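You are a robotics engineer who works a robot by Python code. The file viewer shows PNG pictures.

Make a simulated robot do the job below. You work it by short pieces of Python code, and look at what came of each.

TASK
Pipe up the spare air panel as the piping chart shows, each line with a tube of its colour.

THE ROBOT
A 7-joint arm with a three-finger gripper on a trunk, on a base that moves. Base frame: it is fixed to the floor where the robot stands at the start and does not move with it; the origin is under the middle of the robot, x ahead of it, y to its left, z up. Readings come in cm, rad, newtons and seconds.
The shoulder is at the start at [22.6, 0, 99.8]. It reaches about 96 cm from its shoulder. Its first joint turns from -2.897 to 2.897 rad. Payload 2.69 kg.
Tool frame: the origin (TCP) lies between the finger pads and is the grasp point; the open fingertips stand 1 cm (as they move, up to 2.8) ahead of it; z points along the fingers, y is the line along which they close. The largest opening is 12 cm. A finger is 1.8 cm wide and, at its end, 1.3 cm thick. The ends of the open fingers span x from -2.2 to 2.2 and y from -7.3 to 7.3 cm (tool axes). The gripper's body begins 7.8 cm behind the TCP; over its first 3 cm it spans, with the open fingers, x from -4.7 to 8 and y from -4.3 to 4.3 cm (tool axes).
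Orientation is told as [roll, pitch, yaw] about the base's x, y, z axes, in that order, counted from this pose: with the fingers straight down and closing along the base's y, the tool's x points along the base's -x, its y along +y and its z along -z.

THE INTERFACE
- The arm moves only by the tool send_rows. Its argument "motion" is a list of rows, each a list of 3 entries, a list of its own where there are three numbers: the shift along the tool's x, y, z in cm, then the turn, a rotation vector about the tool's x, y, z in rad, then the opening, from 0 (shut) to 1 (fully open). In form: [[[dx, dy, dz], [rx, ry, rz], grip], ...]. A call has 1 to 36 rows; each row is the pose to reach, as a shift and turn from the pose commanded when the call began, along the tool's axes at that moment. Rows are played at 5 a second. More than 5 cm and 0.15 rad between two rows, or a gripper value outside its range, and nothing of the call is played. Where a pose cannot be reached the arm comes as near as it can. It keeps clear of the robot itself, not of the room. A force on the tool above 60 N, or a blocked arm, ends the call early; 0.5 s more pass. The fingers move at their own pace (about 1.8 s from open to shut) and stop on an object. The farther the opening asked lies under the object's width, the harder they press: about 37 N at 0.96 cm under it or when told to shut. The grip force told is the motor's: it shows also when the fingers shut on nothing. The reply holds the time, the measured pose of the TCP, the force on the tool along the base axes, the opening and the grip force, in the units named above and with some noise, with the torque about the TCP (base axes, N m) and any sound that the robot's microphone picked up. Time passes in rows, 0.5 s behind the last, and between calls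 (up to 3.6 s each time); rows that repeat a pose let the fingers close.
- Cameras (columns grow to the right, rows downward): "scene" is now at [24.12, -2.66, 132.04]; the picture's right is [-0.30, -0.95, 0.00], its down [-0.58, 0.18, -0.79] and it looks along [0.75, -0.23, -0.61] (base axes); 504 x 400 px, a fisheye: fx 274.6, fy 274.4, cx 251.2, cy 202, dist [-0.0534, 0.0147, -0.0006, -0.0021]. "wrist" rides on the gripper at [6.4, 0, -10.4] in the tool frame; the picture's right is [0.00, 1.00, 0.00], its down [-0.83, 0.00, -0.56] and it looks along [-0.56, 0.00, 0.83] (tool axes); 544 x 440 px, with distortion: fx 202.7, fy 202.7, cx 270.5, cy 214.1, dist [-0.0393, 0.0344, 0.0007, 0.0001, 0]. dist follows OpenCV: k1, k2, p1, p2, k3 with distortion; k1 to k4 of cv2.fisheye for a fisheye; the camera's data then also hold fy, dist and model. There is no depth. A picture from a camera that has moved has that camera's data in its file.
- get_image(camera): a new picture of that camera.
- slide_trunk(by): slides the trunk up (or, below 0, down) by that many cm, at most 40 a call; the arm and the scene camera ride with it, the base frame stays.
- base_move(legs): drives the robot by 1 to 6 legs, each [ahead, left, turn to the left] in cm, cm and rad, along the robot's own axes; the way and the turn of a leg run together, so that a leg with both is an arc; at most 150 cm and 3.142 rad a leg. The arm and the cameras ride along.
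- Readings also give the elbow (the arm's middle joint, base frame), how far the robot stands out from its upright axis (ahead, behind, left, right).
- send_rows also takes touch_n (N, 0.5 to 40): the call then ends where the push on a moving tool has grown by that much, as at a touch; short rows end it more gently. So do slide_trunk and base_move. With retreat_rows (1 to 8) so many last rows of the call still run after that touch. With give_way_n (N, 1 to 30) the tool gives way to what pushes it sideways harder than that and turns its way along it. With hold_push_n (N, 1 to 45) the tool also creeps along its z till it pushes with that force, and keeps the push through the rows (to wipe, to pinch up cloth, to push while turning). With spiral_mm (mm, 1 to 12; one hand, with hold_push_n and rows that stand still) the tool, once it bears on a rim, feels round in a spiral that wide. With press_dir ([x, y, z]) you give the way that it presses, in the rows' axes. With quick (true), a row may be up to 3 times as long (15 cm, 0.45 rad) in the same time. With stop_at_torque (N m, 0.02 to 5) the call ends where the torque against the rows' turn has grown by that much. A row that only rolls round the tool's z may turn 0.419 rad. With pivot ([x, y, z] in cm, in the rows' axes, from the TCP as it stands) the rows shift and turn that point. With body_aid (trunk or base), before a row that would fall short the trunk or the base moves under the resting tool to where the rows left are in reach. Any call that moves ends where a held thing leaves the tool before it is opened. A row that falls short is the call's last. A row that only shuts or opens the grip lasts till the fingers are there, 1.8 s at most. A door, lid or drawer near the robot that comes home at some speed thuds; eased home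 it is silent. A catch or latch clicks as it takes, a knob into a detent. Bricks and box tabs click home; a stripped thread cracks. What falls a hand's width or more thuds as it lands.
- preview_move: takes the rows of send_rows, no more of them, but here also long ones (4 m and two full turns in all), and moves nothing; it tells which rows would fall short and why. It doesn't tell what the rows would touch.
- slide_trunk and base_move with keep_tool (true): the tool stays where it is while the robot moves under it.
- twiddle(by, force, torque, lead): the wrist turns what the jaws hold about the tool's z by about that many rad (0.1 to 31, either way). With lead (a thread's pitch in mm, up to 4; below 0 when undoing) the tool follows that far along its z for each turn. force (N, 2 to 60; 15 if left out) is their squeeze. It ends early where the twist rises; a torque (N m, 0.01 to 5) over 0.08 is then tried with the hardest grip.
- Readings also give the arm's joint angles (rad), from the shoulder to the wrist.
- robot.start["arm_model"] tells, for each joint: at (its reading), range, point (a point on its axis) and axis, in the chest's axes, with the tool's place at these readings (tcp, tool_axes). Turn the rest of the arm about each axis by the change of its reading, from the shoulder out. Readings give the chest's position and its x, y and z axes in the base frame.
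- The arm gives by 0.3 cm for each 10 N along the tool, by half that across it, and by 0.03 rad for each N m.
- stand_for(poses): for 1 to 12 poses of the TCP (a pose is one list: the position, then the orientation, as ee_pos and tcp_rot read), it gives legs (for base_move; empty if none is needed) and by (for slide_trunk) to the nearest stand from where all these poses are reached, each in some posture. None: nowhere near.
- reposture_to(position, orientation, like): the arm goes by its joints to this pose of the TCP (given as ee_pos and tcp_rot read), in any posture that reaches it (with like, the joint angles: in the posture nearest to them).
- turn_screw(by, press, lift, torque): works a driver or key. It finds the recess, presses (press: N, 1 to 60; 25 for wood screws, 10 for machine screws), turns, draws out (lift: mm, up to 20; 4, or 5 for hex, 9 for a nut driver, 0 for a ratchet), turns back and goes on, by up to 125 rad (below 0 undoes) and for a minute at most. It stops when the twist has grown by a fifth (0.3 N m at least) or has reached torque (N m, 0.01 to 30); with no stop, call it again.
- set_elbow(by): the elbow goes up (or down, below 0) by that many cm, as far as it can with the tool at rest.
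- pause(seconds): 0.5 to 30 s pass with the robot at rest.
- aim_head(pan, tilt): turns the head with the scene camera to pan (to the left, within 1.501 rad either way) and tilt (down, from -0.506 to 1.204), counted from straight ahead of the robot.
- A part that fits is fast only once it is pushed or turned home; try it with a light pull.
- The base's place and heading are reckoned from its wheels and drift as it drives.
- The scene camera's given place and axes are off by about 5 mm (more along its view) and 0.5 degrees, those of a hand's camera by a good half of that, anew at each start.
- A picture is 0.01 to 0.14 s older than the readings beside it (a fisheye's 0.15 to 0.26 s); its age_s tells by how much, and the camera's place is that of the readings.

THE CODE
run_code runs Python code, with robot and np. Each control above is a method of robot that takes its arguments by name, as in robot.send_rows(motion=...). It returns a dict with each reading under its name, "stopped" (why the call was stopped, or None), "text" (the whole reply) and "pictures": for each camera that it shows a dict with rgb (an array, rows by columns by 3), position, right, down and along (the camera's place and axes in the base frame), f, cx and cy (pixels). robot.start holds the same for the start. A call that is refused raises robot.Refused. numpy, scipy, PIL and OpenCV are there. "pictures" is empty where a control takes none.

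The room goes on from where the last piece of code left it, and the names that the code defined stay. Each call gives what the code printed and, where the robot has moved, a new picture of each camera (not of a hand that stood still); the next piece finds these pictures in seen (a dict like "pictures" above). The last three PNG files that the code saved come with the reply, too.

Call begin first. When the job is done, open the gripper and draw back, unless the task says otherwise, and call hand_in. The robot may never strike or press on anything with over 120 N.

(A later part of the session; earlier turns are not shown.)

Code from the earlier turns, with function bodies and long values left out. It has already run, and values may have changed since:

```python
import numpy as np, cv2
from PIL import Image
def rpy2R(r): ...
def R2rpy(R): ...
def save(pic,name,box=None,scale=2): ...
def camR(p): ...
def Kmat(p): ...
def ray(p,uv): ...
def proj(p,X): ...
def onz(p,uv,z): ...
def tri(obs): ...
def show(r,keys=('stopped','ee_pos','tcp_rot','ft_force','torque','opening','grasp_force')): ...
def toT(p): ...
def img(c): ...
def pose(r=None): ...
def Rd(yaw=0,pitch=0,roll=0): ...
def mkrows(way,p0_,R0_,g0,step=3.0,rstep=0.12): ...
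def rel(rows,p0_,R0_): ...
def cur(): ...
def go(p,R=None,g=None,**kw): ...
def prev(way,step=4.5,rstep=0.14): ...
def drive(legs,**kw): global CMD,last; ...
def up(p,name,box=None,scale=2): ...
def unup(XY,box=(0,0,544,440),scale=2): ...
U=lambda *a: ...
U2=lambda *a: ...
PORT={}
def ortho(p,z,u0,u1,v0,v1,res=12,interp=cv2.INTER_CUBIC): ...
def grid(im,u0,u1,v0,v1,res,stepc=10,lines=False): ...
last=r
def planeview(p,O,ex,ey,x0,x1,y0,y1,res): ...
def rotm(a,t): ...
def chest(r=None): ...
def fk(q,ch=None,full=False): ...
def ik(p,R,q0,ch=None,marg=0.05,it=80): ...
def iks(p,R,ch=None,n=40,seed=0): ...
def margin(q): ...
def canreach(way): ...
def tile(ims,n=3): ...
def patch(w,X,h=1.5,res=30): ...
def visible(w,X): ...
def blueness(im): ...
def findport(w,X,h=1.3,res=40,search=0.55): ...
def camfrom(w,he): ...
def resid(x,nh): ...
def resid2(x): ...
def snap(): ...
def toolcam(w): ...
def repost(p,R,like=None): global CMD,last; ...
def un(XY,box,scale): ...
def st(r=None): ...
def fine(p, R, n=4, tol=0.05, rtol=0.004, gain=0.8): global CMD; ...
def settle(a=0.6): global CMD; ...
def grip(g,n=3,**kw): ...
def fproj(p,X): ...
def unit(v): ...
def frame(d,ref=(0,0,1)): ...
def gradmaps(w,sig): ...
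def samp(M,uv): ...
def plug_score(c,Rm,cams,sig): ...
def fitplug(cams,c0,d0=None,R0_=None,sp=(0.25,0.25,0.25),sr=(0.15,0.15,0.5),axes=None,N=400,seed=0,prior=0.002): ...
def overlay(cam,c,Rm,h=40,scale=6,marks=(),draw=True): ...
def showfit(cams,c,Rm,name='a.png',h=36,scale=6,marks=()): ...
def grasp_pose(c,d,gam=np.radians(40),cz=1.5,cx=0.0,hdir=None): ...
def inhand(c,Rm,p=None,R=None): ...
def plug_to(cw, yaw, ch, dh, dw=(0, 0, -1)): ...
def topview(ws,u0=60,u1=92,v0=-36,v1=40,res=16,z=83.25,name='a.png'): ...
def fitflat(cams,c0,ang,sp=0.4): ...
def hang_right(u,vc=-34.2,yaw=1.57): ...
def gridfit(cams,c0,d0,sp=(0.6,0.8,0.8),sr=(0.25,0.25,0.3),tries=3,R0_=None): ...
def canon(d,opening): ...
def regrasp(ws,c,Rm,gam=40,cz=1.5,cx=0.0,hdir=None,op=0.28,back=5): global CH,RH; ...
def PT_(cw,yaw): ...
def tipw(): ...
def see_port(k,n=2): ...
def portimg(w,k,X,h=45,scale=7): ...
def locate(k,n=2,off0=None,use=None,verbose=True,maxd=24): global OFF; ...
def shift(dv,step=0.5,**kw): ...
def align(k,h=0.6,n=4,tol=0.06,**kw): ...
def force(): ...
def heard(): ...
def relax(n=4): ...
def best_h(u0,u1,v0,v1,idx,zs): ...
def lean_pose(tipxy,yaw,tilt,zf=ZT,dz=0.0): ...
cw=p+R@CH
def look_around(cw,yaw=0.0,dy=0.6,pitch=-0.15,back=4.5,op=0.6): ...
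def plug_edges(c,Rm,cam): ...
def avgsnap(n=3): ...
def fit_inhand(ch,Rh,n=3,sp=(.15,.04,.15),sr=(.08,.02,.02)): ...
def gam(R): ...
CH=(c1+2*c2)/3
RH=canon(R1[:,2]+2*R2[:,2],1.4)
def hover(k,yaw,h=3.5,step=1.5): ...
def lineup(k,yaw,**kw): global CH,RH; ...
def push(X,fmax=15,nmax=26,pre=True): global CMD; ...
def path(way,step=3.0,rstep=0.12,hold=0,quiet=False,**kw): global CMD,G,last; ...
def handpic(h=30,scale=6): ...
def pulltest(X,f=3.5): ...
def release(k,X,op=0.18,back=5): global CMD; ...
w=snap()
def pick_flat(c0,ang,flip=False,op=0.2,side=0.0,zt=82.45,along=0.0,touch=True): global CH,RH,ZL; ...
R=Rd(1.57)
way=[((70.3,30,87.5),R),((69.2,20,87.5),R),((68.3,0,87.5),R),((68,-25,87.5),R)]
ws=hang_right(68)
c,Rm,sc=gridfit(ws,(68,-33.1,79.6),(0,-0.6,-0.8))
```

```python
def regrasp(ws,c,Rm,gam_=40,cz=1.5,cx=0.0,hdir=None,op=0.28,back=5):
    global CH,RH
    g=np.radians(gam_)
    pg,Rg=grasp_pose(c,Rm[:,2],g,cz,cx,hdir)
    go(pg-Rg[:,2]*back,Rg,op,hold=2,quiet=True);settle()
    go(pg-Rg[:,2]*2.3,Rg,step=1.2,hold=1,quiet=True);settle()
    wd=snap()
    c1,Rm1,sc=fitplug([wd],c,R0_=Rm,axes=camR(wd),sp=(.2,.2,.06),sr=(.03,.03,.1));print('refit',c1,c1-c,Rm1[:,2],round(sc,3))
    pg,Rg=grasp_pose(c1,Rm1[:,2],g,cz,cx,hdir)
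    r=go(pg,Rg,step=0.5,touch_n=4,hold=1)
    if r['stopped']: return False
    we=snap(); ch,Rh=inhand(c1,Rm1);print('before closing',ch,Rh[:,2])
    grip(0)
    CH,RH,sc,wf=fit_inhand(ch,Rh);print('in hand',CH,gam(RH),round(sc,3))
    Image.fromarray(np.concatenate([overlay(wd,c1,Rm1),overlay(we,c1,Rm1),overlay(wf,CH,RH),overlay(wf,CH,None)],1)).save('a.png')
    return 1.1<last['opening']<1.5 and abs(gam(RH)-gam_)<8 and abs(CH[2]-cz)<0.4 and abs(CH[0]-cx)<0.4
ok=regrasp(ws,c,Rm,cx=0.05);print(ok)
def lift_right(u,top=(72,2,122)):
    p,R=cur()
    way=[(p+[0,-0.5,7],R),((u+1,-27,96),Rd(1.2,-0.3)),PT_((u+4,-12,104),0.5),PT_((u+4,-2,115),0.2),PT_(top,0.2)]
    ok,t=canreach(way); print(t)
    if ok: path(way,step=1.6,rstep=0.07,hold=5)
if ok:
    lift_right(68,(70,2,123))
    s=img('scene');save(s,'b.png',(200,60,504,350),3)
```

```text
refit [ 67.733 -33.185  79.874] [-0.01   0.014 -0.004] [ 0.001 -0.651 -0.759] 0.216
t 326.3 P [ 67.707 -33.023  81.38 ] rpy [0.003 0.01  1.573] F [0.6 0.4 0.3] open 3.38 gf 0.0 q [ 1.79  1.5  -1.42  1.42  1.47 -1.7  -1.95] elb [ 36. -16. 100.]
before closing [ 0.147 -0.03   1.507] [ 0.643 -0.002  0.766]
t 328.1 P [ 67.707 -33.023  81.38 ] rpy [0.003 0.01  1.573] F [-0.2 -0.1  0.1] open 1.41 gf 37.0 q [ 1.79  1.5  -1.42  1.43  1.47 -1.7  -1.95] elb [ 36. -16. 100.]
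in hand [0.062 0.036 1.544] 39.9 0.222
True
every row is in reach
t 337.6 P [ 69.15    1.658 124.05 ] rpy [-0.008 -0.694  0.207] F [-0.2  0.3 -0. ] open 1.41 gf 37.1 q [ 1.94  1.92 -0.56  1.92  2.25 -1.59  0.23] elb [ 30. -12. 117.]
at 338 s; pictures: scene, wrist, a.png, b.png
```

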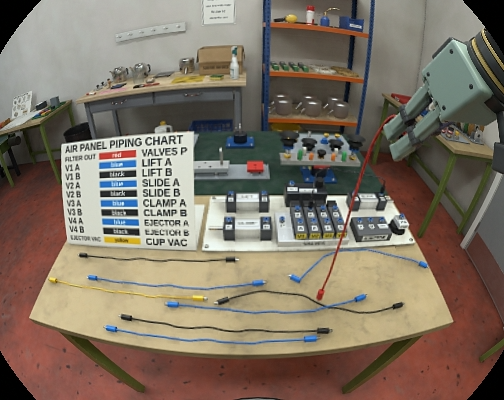

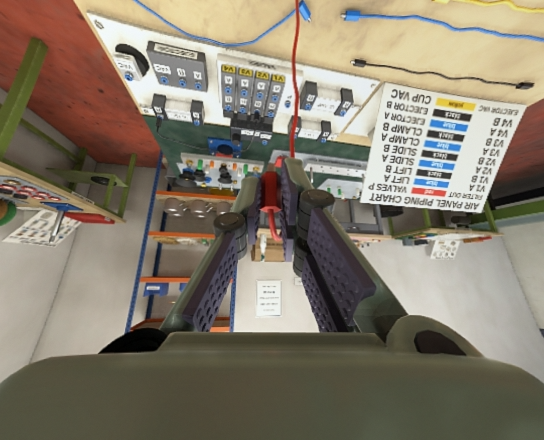

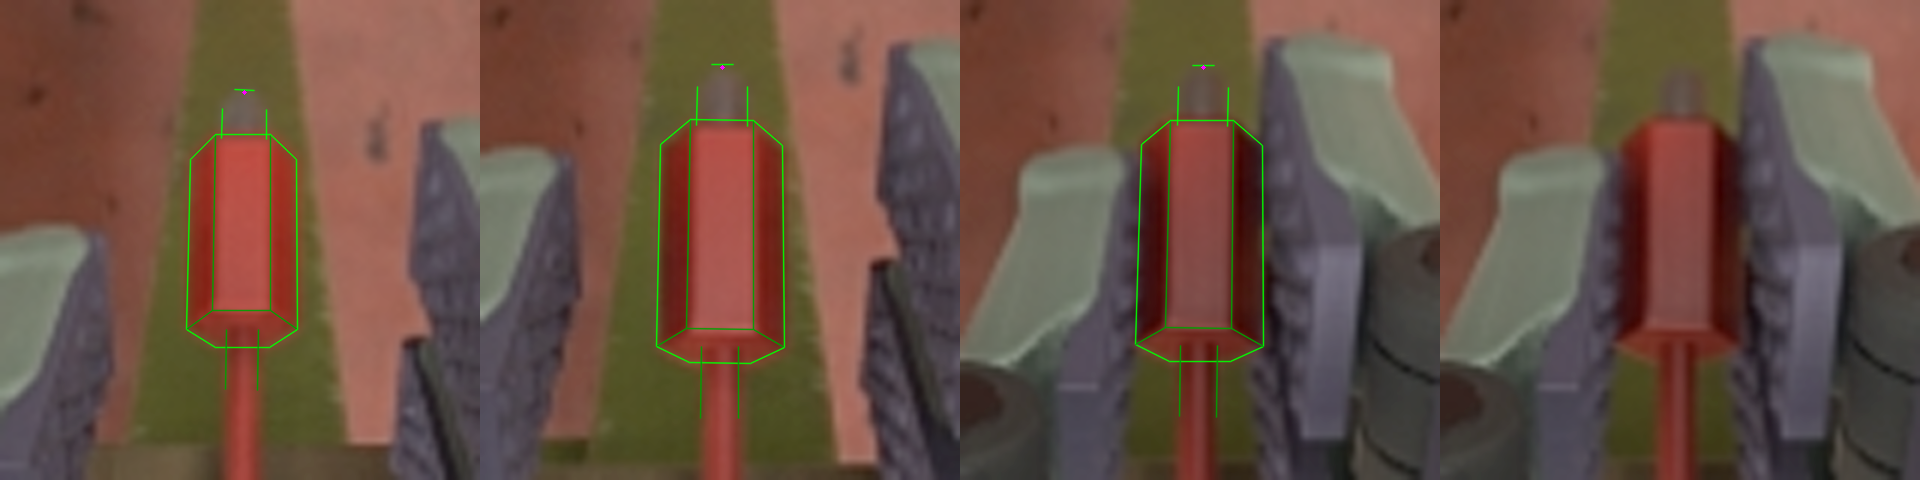

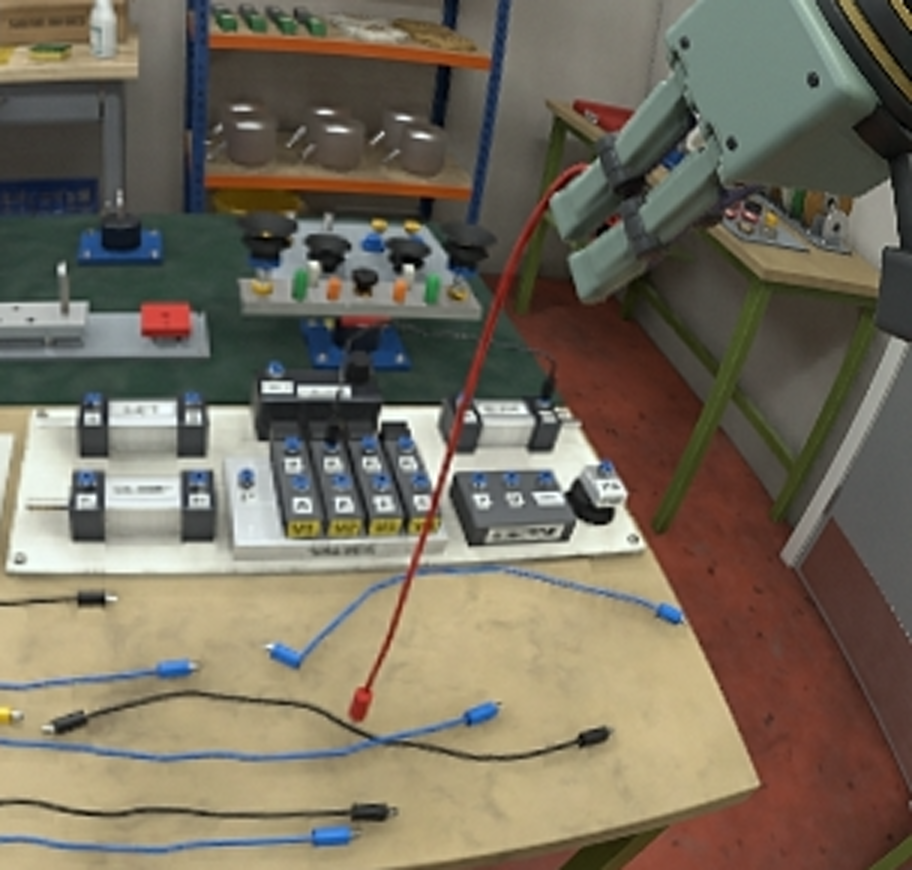

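```python
way=[PT_((81.5,14.5,123),0.0)]
print(canreach(way)[1]); path(way,step=1.2,hold=10)
s1=img('scene')
OFF=np.array([-0.4,0,-0.15])
way=[PT_((83,14.5,116),0.0),PT_((92,13,110),-0.1),PT_((104,10,102),-0.25),PT_(PORT['OUT']+OFF+[0,0,5.7],-0.25)]
print(canreach(way)[1]); path(way,step=1.5,hold=3);settle()
s=img('scene');save(np.concatenate([s1['rgb'][100:330,190:430],s['rgb'][100:330,190:430]],1),'b.png',None,3)
```

```text
every row is in reach
t 344.9 P [ 80.691  14.429 124.29 ] rpy [-0.009 -0.703  0.007] F [-0.   0.  -0.3] open 1.41 gf 36.8 q [ 1.3   2.   -0.62  1.91  1.81 -1.77  0.87] elb [ 51. -10. 120.]
every row is in reach
t 351.6 P [109.203   8.417  97.17 ] rpy [-0.002 -0.698 -0.242] F [-0.  -0.5 -0.4] open 1.41 gf 36.9 q [ 0.93  1.72 -1.39  1.57  1.17 -1.32  0.93] elb [ 65.  -7. 108.]
at 352 s; pictures: scene, wrist, b.png
```

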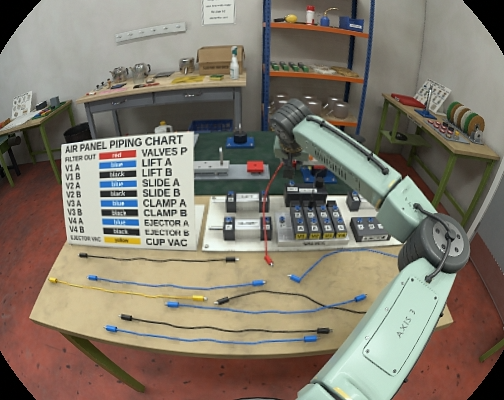

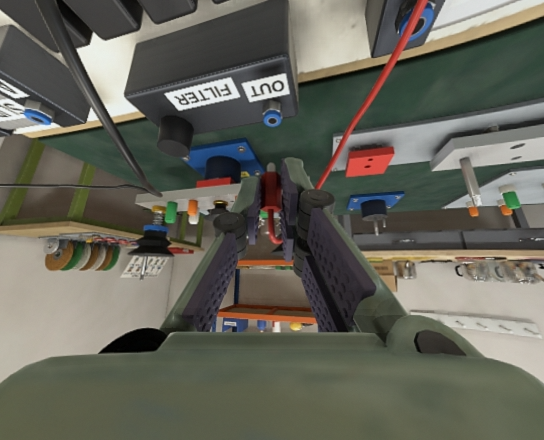

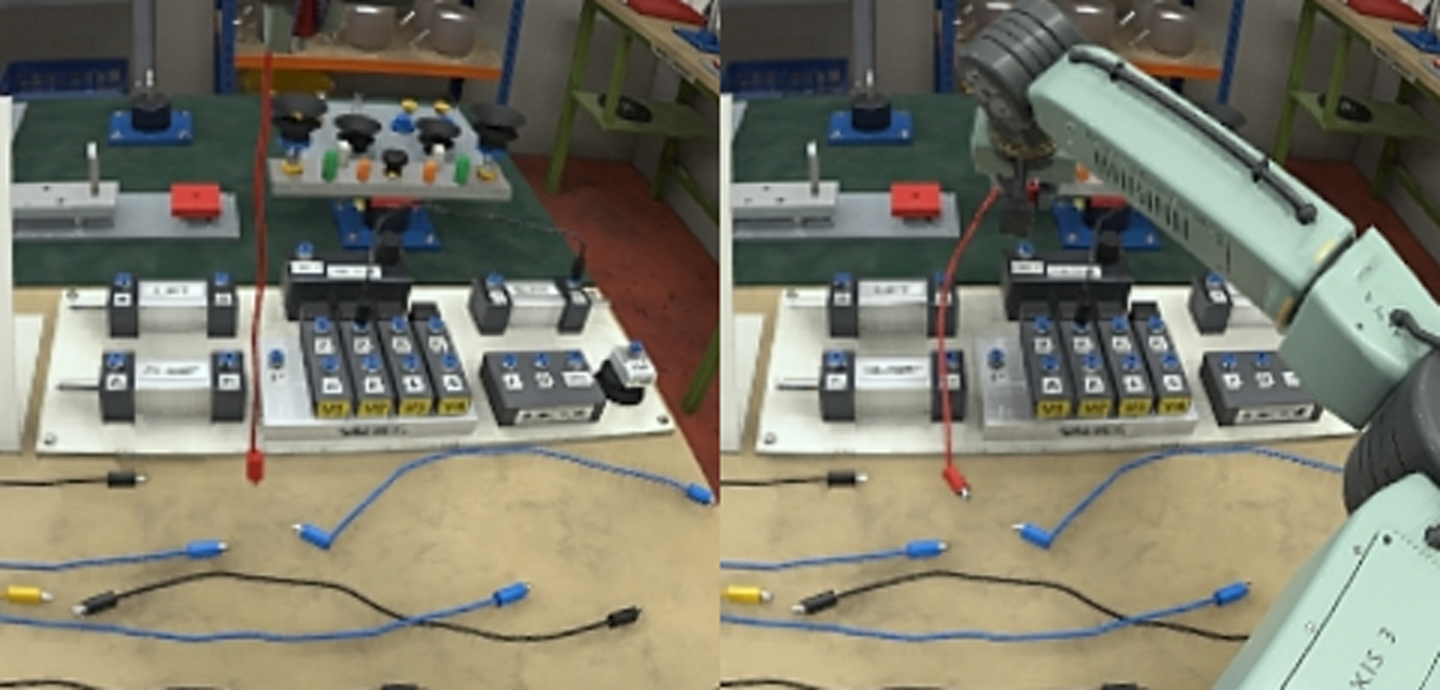

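```python
BIAS=0.18
def lineup(k,yaw,**kw):
    global CH,RH
    b=BIAS*np.array([np.cos(yaw),np.sin(yaw),0])
    X,w=locate(k,**kw)
    c,R,sc,_=fit_inhand(CH,RH,sp=(.1,.04,.1),sr=(.05,.02,.02)); print('in hand',c,gam(R),round(sc,3),'was',CH,gam(RH))
    CH=(CH+c)/2; RH=canon(RH[:,2]+R[:,2],last['opening'])
    i1=portimg(w,k,X)
    t,d=tipw(); shift(X+b+[0,0,1.6]-t,step=0.7,hold=2,quiet=True)
    X,w=locate(k,**kw); t,d=tipw(); print('  tip error',X+b+[0,0,1.6]-t); shift(X+b+[0,0,0.8]-t,step=0.4,hold=2,quiet=True)
    X,w=locate(k,**kw); t,d=tipw(); e=X+b+[0,0,0.8]-t; print('  tip error',e,'axis',d)
    Image.fromarray(np.concatenate([i1,portimg(w,k,X)],0)).save('a.png')
    if np.hypot(e[0],e[1])>0.07: shift((e[0]*0.8,e[1]*0.8,-0.2),hold=2,quiet=True)
    return X
X=lineup('OUT',-0.25,maxd=28)
```

```text
off [-0.261 -0.02  -0.197] rot [-0.    -0.     0.002] sd [0.093 0.027 0.083] {'OUT': [0.0, 0.0], 'SLA': [-0.0, -0.0]}
in hand [0.064 0.034 1.554] 39.5 0.241 was [0.062 0.036 1.544] 39.9
off [-0.376 -0.005 -0.179] rot [-0.001  0.    -0.   ] sd [0.097 0.029 0.073] {'OUT': [-0.0, 0.0], 'SLA': [0.0, -0.0]}
  tip error [-0.006 -0.097 -0.036]
off [-0.338  0.053 -0.142] rot [0. 0. 0.] sd [0.246 0.06  0.165] {'OUT': [-0.0, -0.0]}
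  tip error [ 0.046  0.01  -0.018] axis [ 0.004 -0.002 -1.   ]
at 354 s; pictures: scene, wrist, a.png
```

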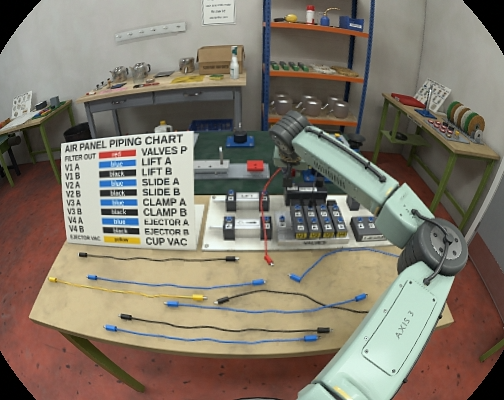

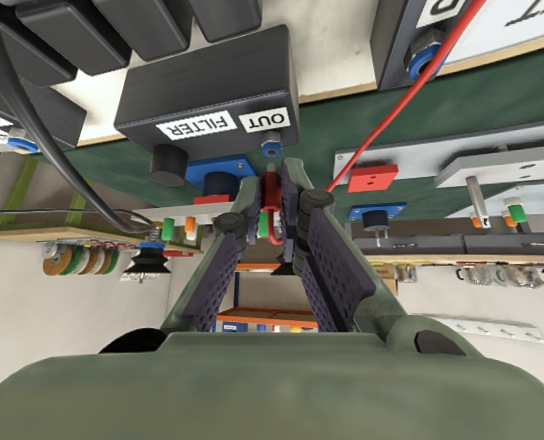

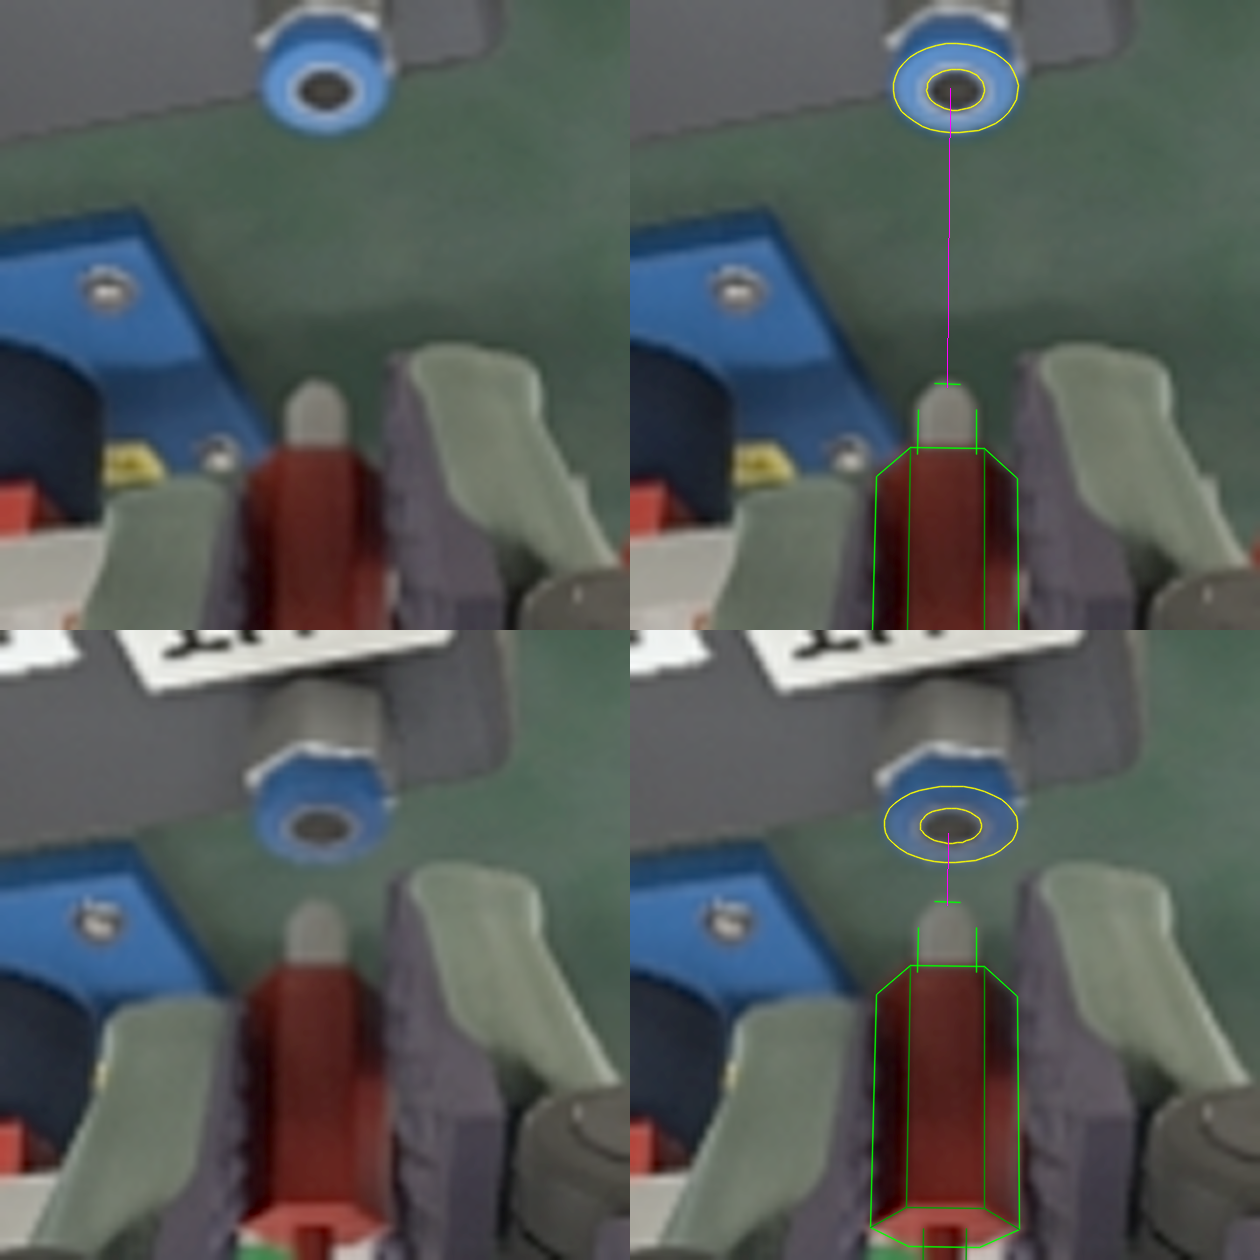

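```python
def seat(k,X,**kw):
    ok=push(X); print('snapped',ok)
    if ok: ok=pulltest(X); print('holds',ok)
    if ok: release(k,X,**kw)
    else: Image.fromarray(handpic(36,8)).save('a.png')
    return ok
if seat('OUT',X):
    p,R=cur()
    path([(p+[-7,1.5,6],R),((84,17,100),Rd(-0.1,-0.2))],step=2,hold=2)
    grip(0.6,quiet=True)
    s=img('scene');save(s,'b.png',(200,140,400,300),6)
```

```text
0 [ 0.181  0.068 -0.121] [0.1 0.8 0.5] 1.41 []
1 [ 0.012 -0.029 -0.149] [0.3 2.6 2.3] 1.41 []
2 [ 0.141 -0.045 -0.34 ] [0.9 1.5 3.2] 1.41 []
3 [ 0.156 -0.017 -0.448] [ 0.9 -0.5  4.5] 1.41 []
4 [ 0.145 -0.15  -0.518] [ 0.8 -1.1  6. ] 1.41 []
5 [ 0.147 -0.143 -0.536] [ 1.  -0.8  6.7] 1.41 []
6 [ 0.193 -0.1   -0.583] [ 0.7 -0.5  8.7] 1.41 []
7 [ 0.202 -0.095 -0.633] [-1.6 -0.8 10.6] 1.41 []
8 [ 0.01  -0.073 -0.691] [ 0.7 -0.8 12. ] 1.41 []
9 [ 0.147 -0.041 -1.085] [ 1.4 -0.3  8.8] 1.41 ['heard: snap']
10 [ 0.174 -0.081 -1.154] [-1.5 -0.7 11.8] 1.41 []
11 [ 0.165 -0.079 -1.16 ] [ 1.2 -0.7 14.8] 1.41 []
12 [ 0.172 -0.089 -1.155] [ 1.7 -0.4 17.4] 1.41 []
snapped True
pull [-2.3 -1.5 -7.4] moved [-0.     0.001  0.015] []
holds True
relaxed [ 0.9 -0.6  0.4]
t 377.6 P [106.218   9.459  96.14 ] rpy [-0.007 -0.699 -0.243] F [-0.3 -0.2  0.3] open 2.13 gf 0.0 q [ 0.99  1.72 -1.4   1.7   1.15 -1.34  1.02] elb [ 63.  -8. 108.]
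t 380.8 P [ 83.985  17.028 100.35 ] rpy [-0.    -0.201 -0.098] F [-0.7 -0.1  0.5] open 2.13 gf 0.0 q [ 1.11  1.81 -1.13  2.02  1.8  -1.76  1.08] elb [ 59. -10. 112.]
at 382 s; pictures: scene, wrist, a.png, b.png
```

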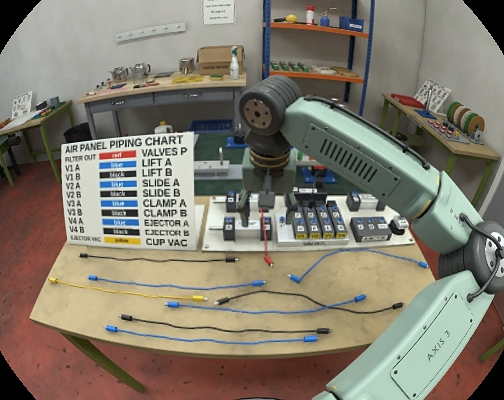

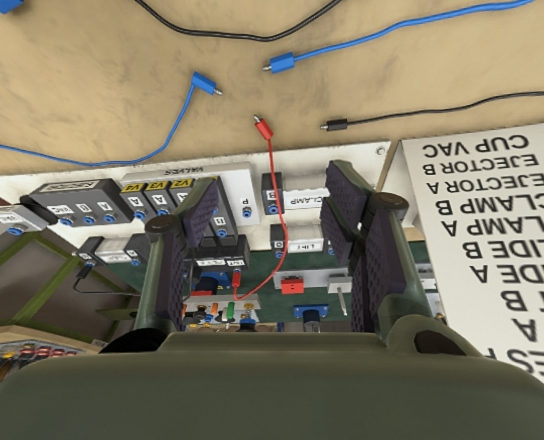

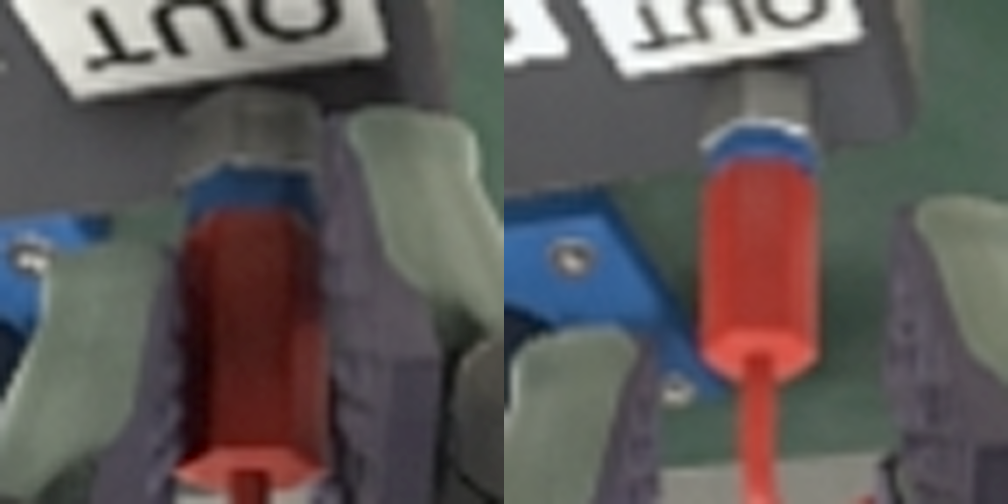

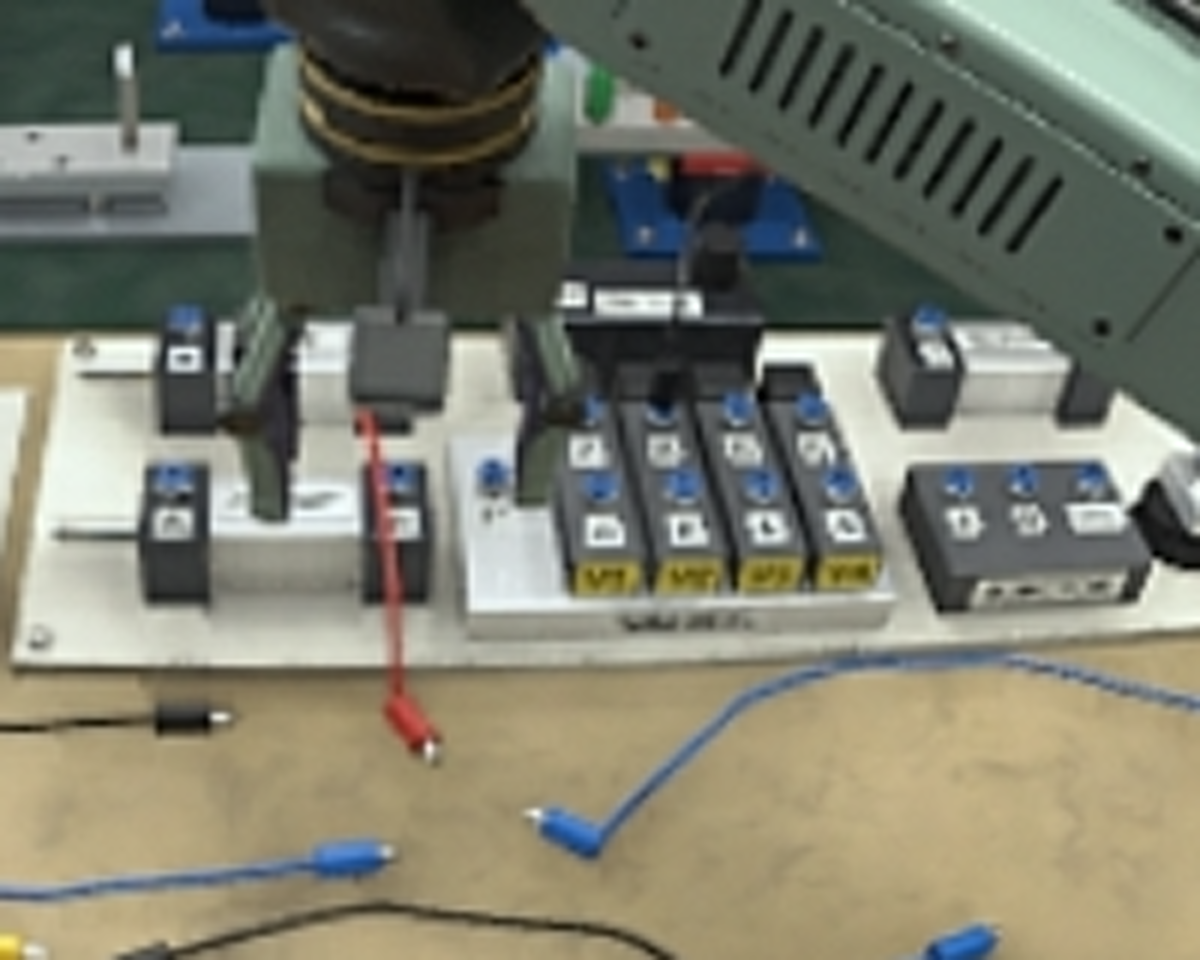

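```python
w=snap(); F_=onz(w,(259,122),83.0);B_=onz(w,(269,137),83.0);print(F_,B_)
c0=(F_+B_)/2; ang=np.arctan2(*(F_-B_)[[1,0]]);print(c0,ang)
res=pick_flat(c0,ang,along=-0.3,zt=82.35)
def lean(tipxy,yaw=0.0,tilt=50,via=None):
    global cw
    p,R=cur()
    pl,Rl=lean_pose(tipxy,yaw,np.radians(tilt),zf=ZL)
    way=[(p+[0,0,1.5],R)]+(via or [])+[(pl+np.array([-0.5*np.cos(yaw),-0.5*np.sin(yaw),1.2]),Rl)]
    ok,t=canreach(way)
    if not ok: print(t); return None
    r=path(way,step=1,rstep=0.08,hold=1,touch_n=6,quiet=True);settle()
    if r['stopped']: return None
    go(pl+[0,0,0.5],Rl,step=0.3,touch_n=3,quiet=True)
    r=go(pl+[0,0,-0.5],Rl,step=0.12,touch_n=2,quiet=True); print('set at',pose()[0],'planned',pl,bool(r['stopped']))
    if r['stopped']: shift((0,0,0.08),quiet=True)
    w1=snap(); grip(0.25,quiet=True); robot.pause(seconds=1); w2=snap()
    p,R=pose(); cw=p+R@CH; dw=R@RH[:,2]
    Image.fromarray(np.concatenate([overlay(w1,cw,None,60,4),overlay(w2,cw,None,60,4)],1)).save('b.png')
    p,R=cur(); go(p-R[:,2]*3.5+[0,0,1],R,step=1,quiet=True)
    ws=look_around(cw,yaw)
    c,Rm,sc=gridfit(ws,cw+[0,0,-0.2],dw,sp=(0.5,0.4,0.4));print('leaning',c,Rm[:,2],'incl',np.degrees(np.arcsin(-Rm[2,2])).round(),round(sc,3),'tip z',(c+Rm[:,2]*1.9)[2]-0.3)
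    showfit(ws,c,Rm,'c.png',h=50,scale=4)
    return ws,c,Rm
if res and 1.1<last['opening']<1.5: L=lean((87.8,17.2))
```

```text
[85.584 15.435 83.   ] [87.668 16.533 83.   ]
[86.626 15.984 83.   ] -2.6567643362564306
plug [86.611 15.911 82.89 ] [-0.888 -0.459 -0.001] 0.216
plug [86.688 15.951 82.794] [-0.882 -0.47   0.002] 0.21
t 388.0 P [86.772 16.133 84.85 ] rpy [-0.003  0.002  0.487] F [ 0.5 -0.1  0. ] open 2.47 gf 0.0 q [ 1.04  1.63 -1.45  1.93  1.67 -1.66  0.41] elb [ 62. -10. 105.]
   > stopped in row 12: the force on the tool changed by as much as was asked; the commanded pose now lies on the row's line, as far along as the tool got
down at [86.772 16.133 84.85 ] expected [86.953 16.092 84.394] touched True
stopped high
at 388 s; pictures: scene, wrist, a.png
```

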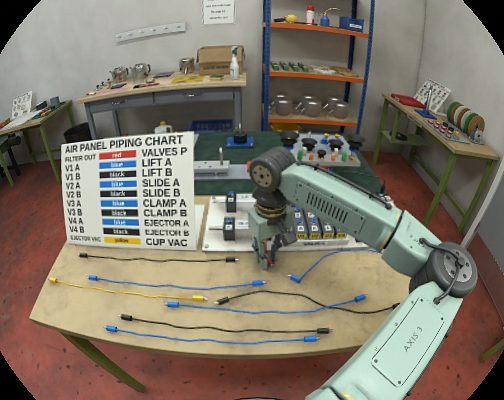

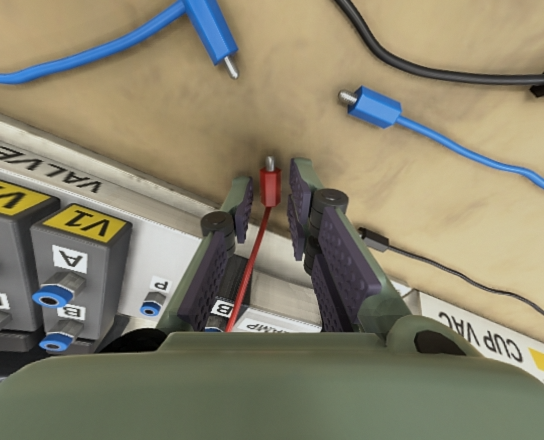

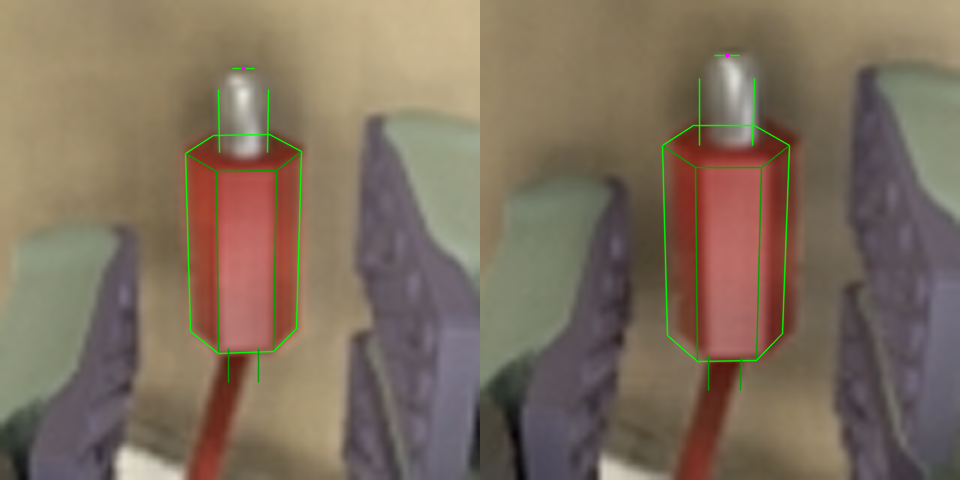

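```python
w=avgsnap(3); tw=toolcam(w)
c1,R1,sc=fitplug([tw],(0.1,0,1.85),(1,0,0),sp=(0.3,0.2,0.3),sr=(0.02,0.1,0.02));print(c1,R1[:,2],sc)
for uv in [(100,172),(150,195),(340,268),(400,292)]: print(onz(w,uv,83.2))
save(w,'a.png',(170,130,370,330),5)
```

```text
[ 0.182 -0.015  2.107] [ 1.    -0.03  -0.002] 0.21395738266045666
[90.741  5.865 83.2  ]
[90.933  8.992 83.2  ]
[90.409 25.196 83.2  ]
[90.29  32.712 83.2  ]
at 388 s; pictures: a.png
```

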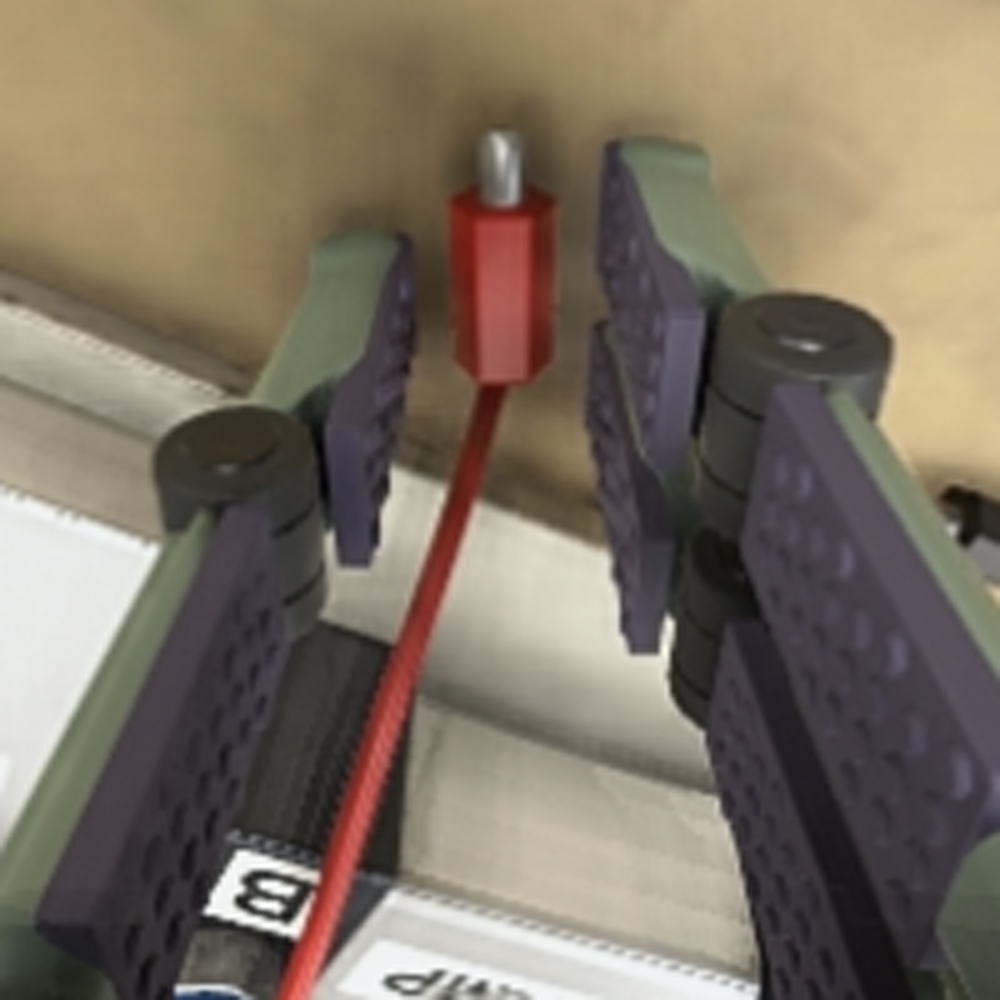

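```python
CMD=None
r=shift((0.1,0.03,-0.7),step=0.1,touch_n=4)
w=avgsnap(2); c1,R1,sc=fitplug([toolcam(w)],(0.2,0,1.75),(1,0,0),sp=(0.3,0.2,0.3),sr=(0.02,0.1,0.02));print(c1,R1[:,2],sc)
if c1[2]<1.9:
    ZL=pose()[0][2]+0.0-c1[2]-0.6
    if r['stopped']: shift((0,0,0.06),quiet=True)
    grip(0)
    CH,RH,sc,w3=fit_inhand(c1,canon([1,0,0],1.4),n=1,sp=(0.2,0.04,0.08),sr=(0.02,0.02,0.02)); print('in hand',CH,RH[:,2],round(sc,3),'ZL',ZL)
    Image.fromarray(np.concatenate([overlay(w3,CH,RH),overlay(w3,CH,None)],1)).save('a.png')
    L=lean((87.8,17.2))
```

```text
t 389.3 P [86.753 16.126 84.84 ] rpy [-0.003  0.002  0.487] F [0.  0.  0.5] open 2.47 gf 0.0 q [ 1.04  1.63 -1.45  1.93  1.67 -1.66  0.41] elb [ 62. -10. 105.]
   > stopped in row 4: the force on the tool changed by as much as was asked; the commanded pose now lies on the row's line, as far along as the tool got
[ 0.157 -0.013  2.142] [ 1.    -0.03  -0.005] 0.21338353095442752
at 389 s; pictures: scene, wrist
```

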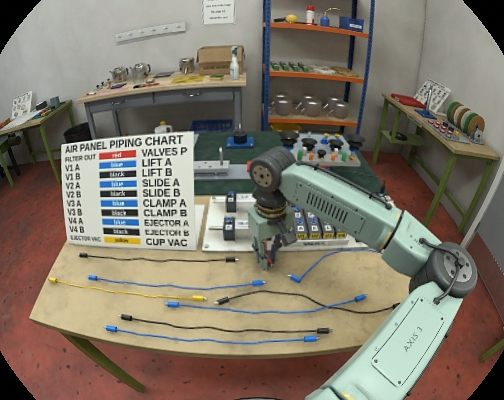

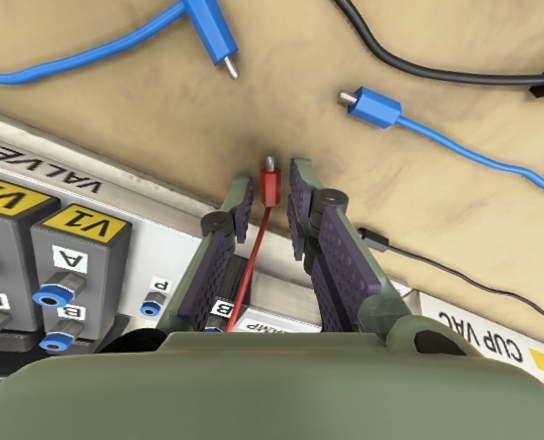

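```python
def pick_flat(c0,ang,flip=False,op=0.2,side=0.0,zt=82.55,along=0.0):
    global CH,RH,ZL
    def P(c,d):
        h=np.array([d[0],d[1],0]);h=unit(h); yaw=np.arctan2(-h[1],-h[0])+(np.pi if flip else 0)
        R=Rd(yaw); return np.array([c[0],c[1],zt+2.22])+R[:,1]*side+h*along,R
    c=np.array([c0[0],c0[1],zt+0.6]); p,R=P(c,(np.cos(ang),np.sin(ang)))
    go(p+[0,0,3.2],R,op,hold=3,quiet=True);settle()
    w=snap(); c,Rm,sc=fitplug([w],c,(np.cos(ang),np.sin(ang),0),sp=(0.4,0.4,0.02),sr=(0.01,0.15,0.01)); print('plug',c,Rm[:,2],round(sc,3))
    p,R=P(c,Rm[:,2])
    go(p+[0,0,1.5],R,step=1,hold=1,quiet=True);settle()
    w2=snap(); c,Rm,sc=fitplug([w2],c,R0_=Rm,sp=(0.15,0.15,0.02),sr=(0.01,0.06,0.01)); print('plug',c,Rm[:,2],round(sc,3))
    p,R=P(c,Rm[:,2])
    r=go(p+[0,0,-0.6],R,step=0.15,touch_n=3,quiet=True)
    pp,_=pose(); print('down at',pp,'expected',p,'touched',bool(r['stopped'])); ZL=pp[2]-2.22
    if pp[2]>p[2]+0.33: print('stopped high'); Image.fromarray(np.concatenate([overlay(w2,c,Rm),overlay(snap(),c,Rm)],1)).save('a.png'); return None
    close_flat(np.sign(inhand(c,Rm)[1][0,2]),inhand(c,Rm)[0][0])
    return c,Rm,p,R
def close_flat(sg=1,x=0.0):
    global CH,RH
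    shift((0,0,0.06),quiet=True); grip(0)
    CH,RH,sc,w3=fit_inhand(np.array([x,0,1.65]),canon([sg,0,0],1.4),n=1,sp=(0.2,0.04,0.02),sr=(0.02,0.02,0.02)); print('in hand',CH,RH[:,2],round(sc,3))
    Image.fromarray(np.concatenate([overlay(w3,CH,RH),overlay(w3,CH,None)],1)).save('a.png')
ZL=82.6
close_flat(1,0.3)
if 1.1<last['opening']<1.5: L=lean((87.8,17.2))
```

```text
t 391.1 P [86.811 16.116 84.85 ] rpy [-0.003  0.002  0.487] F [-0.1  0.   0.2] open 1.42 gf 36.6 q [ 1.04  1.63 -1.45  1.93  1.67 -1.66  0.41] elb [ 62. -10. 105.]
in hand [0.52  0.025 1.657] [ 1.    -0.013 -0.009] 0.192
t 398.1 P [88.002 17.235 85.61 ] rpy [-0.    -0.868  0.002] F [-0.7  0.1  0. ] open 1.42 gf 36.8 q [ 1.32  1.4  -1.56  2.49  0.68 -1.36  1.19] elb [ 53. -14.  96.]
   > stopped in row 8: the force on the tool changed by as much as was asked; the commanded pose now lies on the row's line, as far along as the tool got
set at [88.002 17.235 85.61 ] planned [88.099 17.199 85.808] True
t 402.1 P [85.729 17.107 88.71 ] rpy [-0.    -0.866  0.002] F [ 0.1 -0.4 -0.1] open 2.98 gf 0.1 q [ 1.35  1.43 -1.46  2.56  0.78 -1.42  1.2 ] elb [ 52. -15.  97.]
   > out of reach, approached as far as the arm can: row 5 (row 5: joint 4 at its end (1 is at the shoulder); short by 0.4 cm and 0.0 rad)
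leaning [88.716 17.037 84.291] [-0.608 -0.177 -0.774] incl 51.0 0.238 tip z 82.52012249262543
at 407 s; pictures: scene, wrist, a.png, b.png, c.png
```

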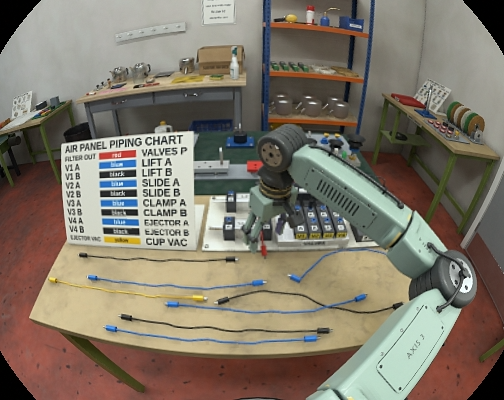

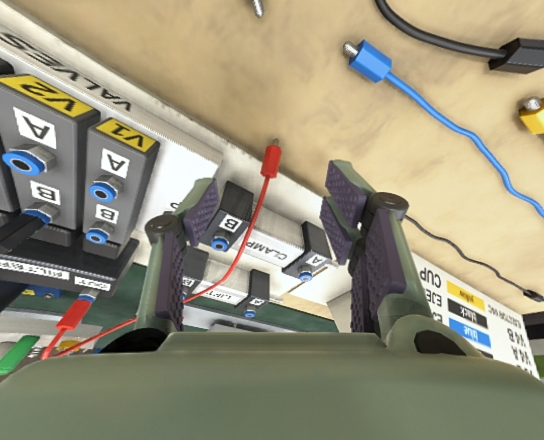

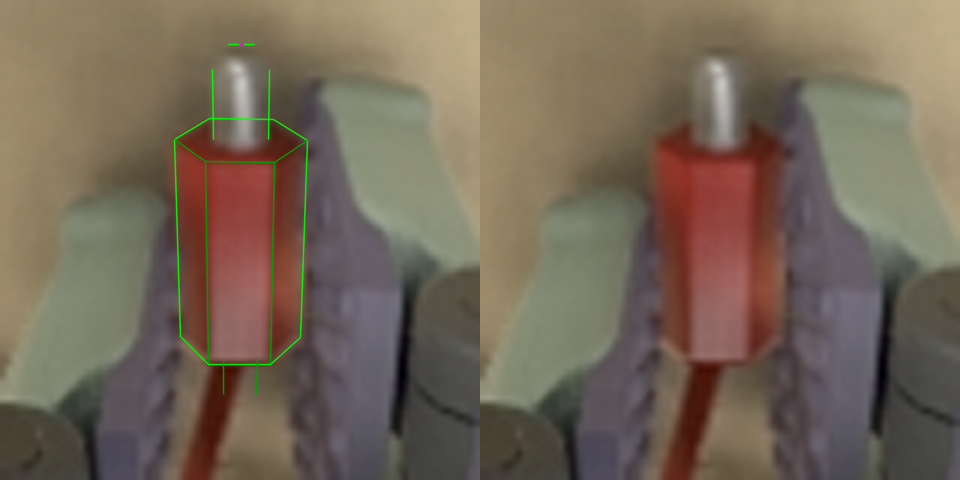

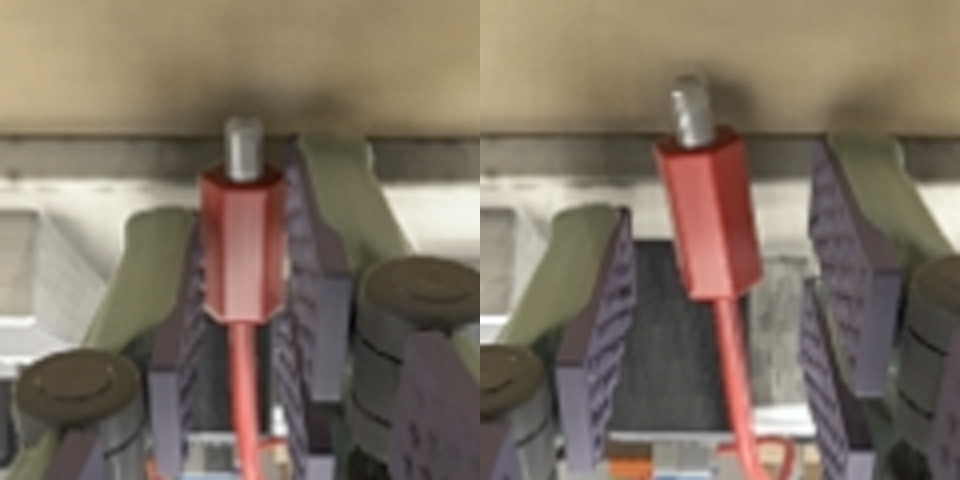

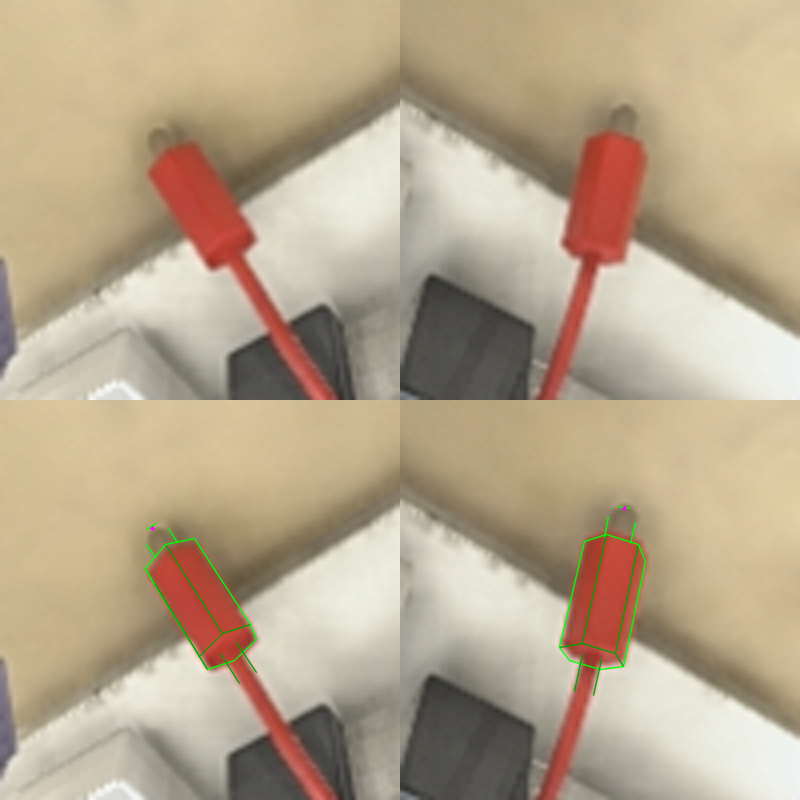

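```python
ws,c,Rm=L
ok=regrasp(ws,c,Rm,gam_=43,cz=1.65,cx=0.05,back=4.5,op=0.25);print(ok)
```

```text
refit [88.77  16.967 84.307] [ 0.054 -0.07   0.016] [-0.615 -0.167 -0.771] 0.229
t 410.3 P [88.848 16.893 85.86 ] rpy [ 0.002 -0.061  0.271] F [0.7 0.3 0. ] open 2.98 gf 0.1 q [ 1.01  1.59 -1.38  1.9   1.62 -1.7   0.62] elb [ 63.  -9. 103.]
before closing [0.15  0.089 1.547] [0.683 0.002 0.73 ]
t 411.9 P [88.861 16.887 85.84 ] rpy [ 0.002 -0.061  0.271] F [-0.   0.  -0.1] open 1.39 gf 36.2 q [ 1.01  1.59 -1.38  1.9   1.62 -1.7   0.62] elb [ 63.  -9. 103.]
in hand [0.142 0.032 1.601] 44.0 0.207
True
at 412 s; pictures: scene, wrist, a.png
```

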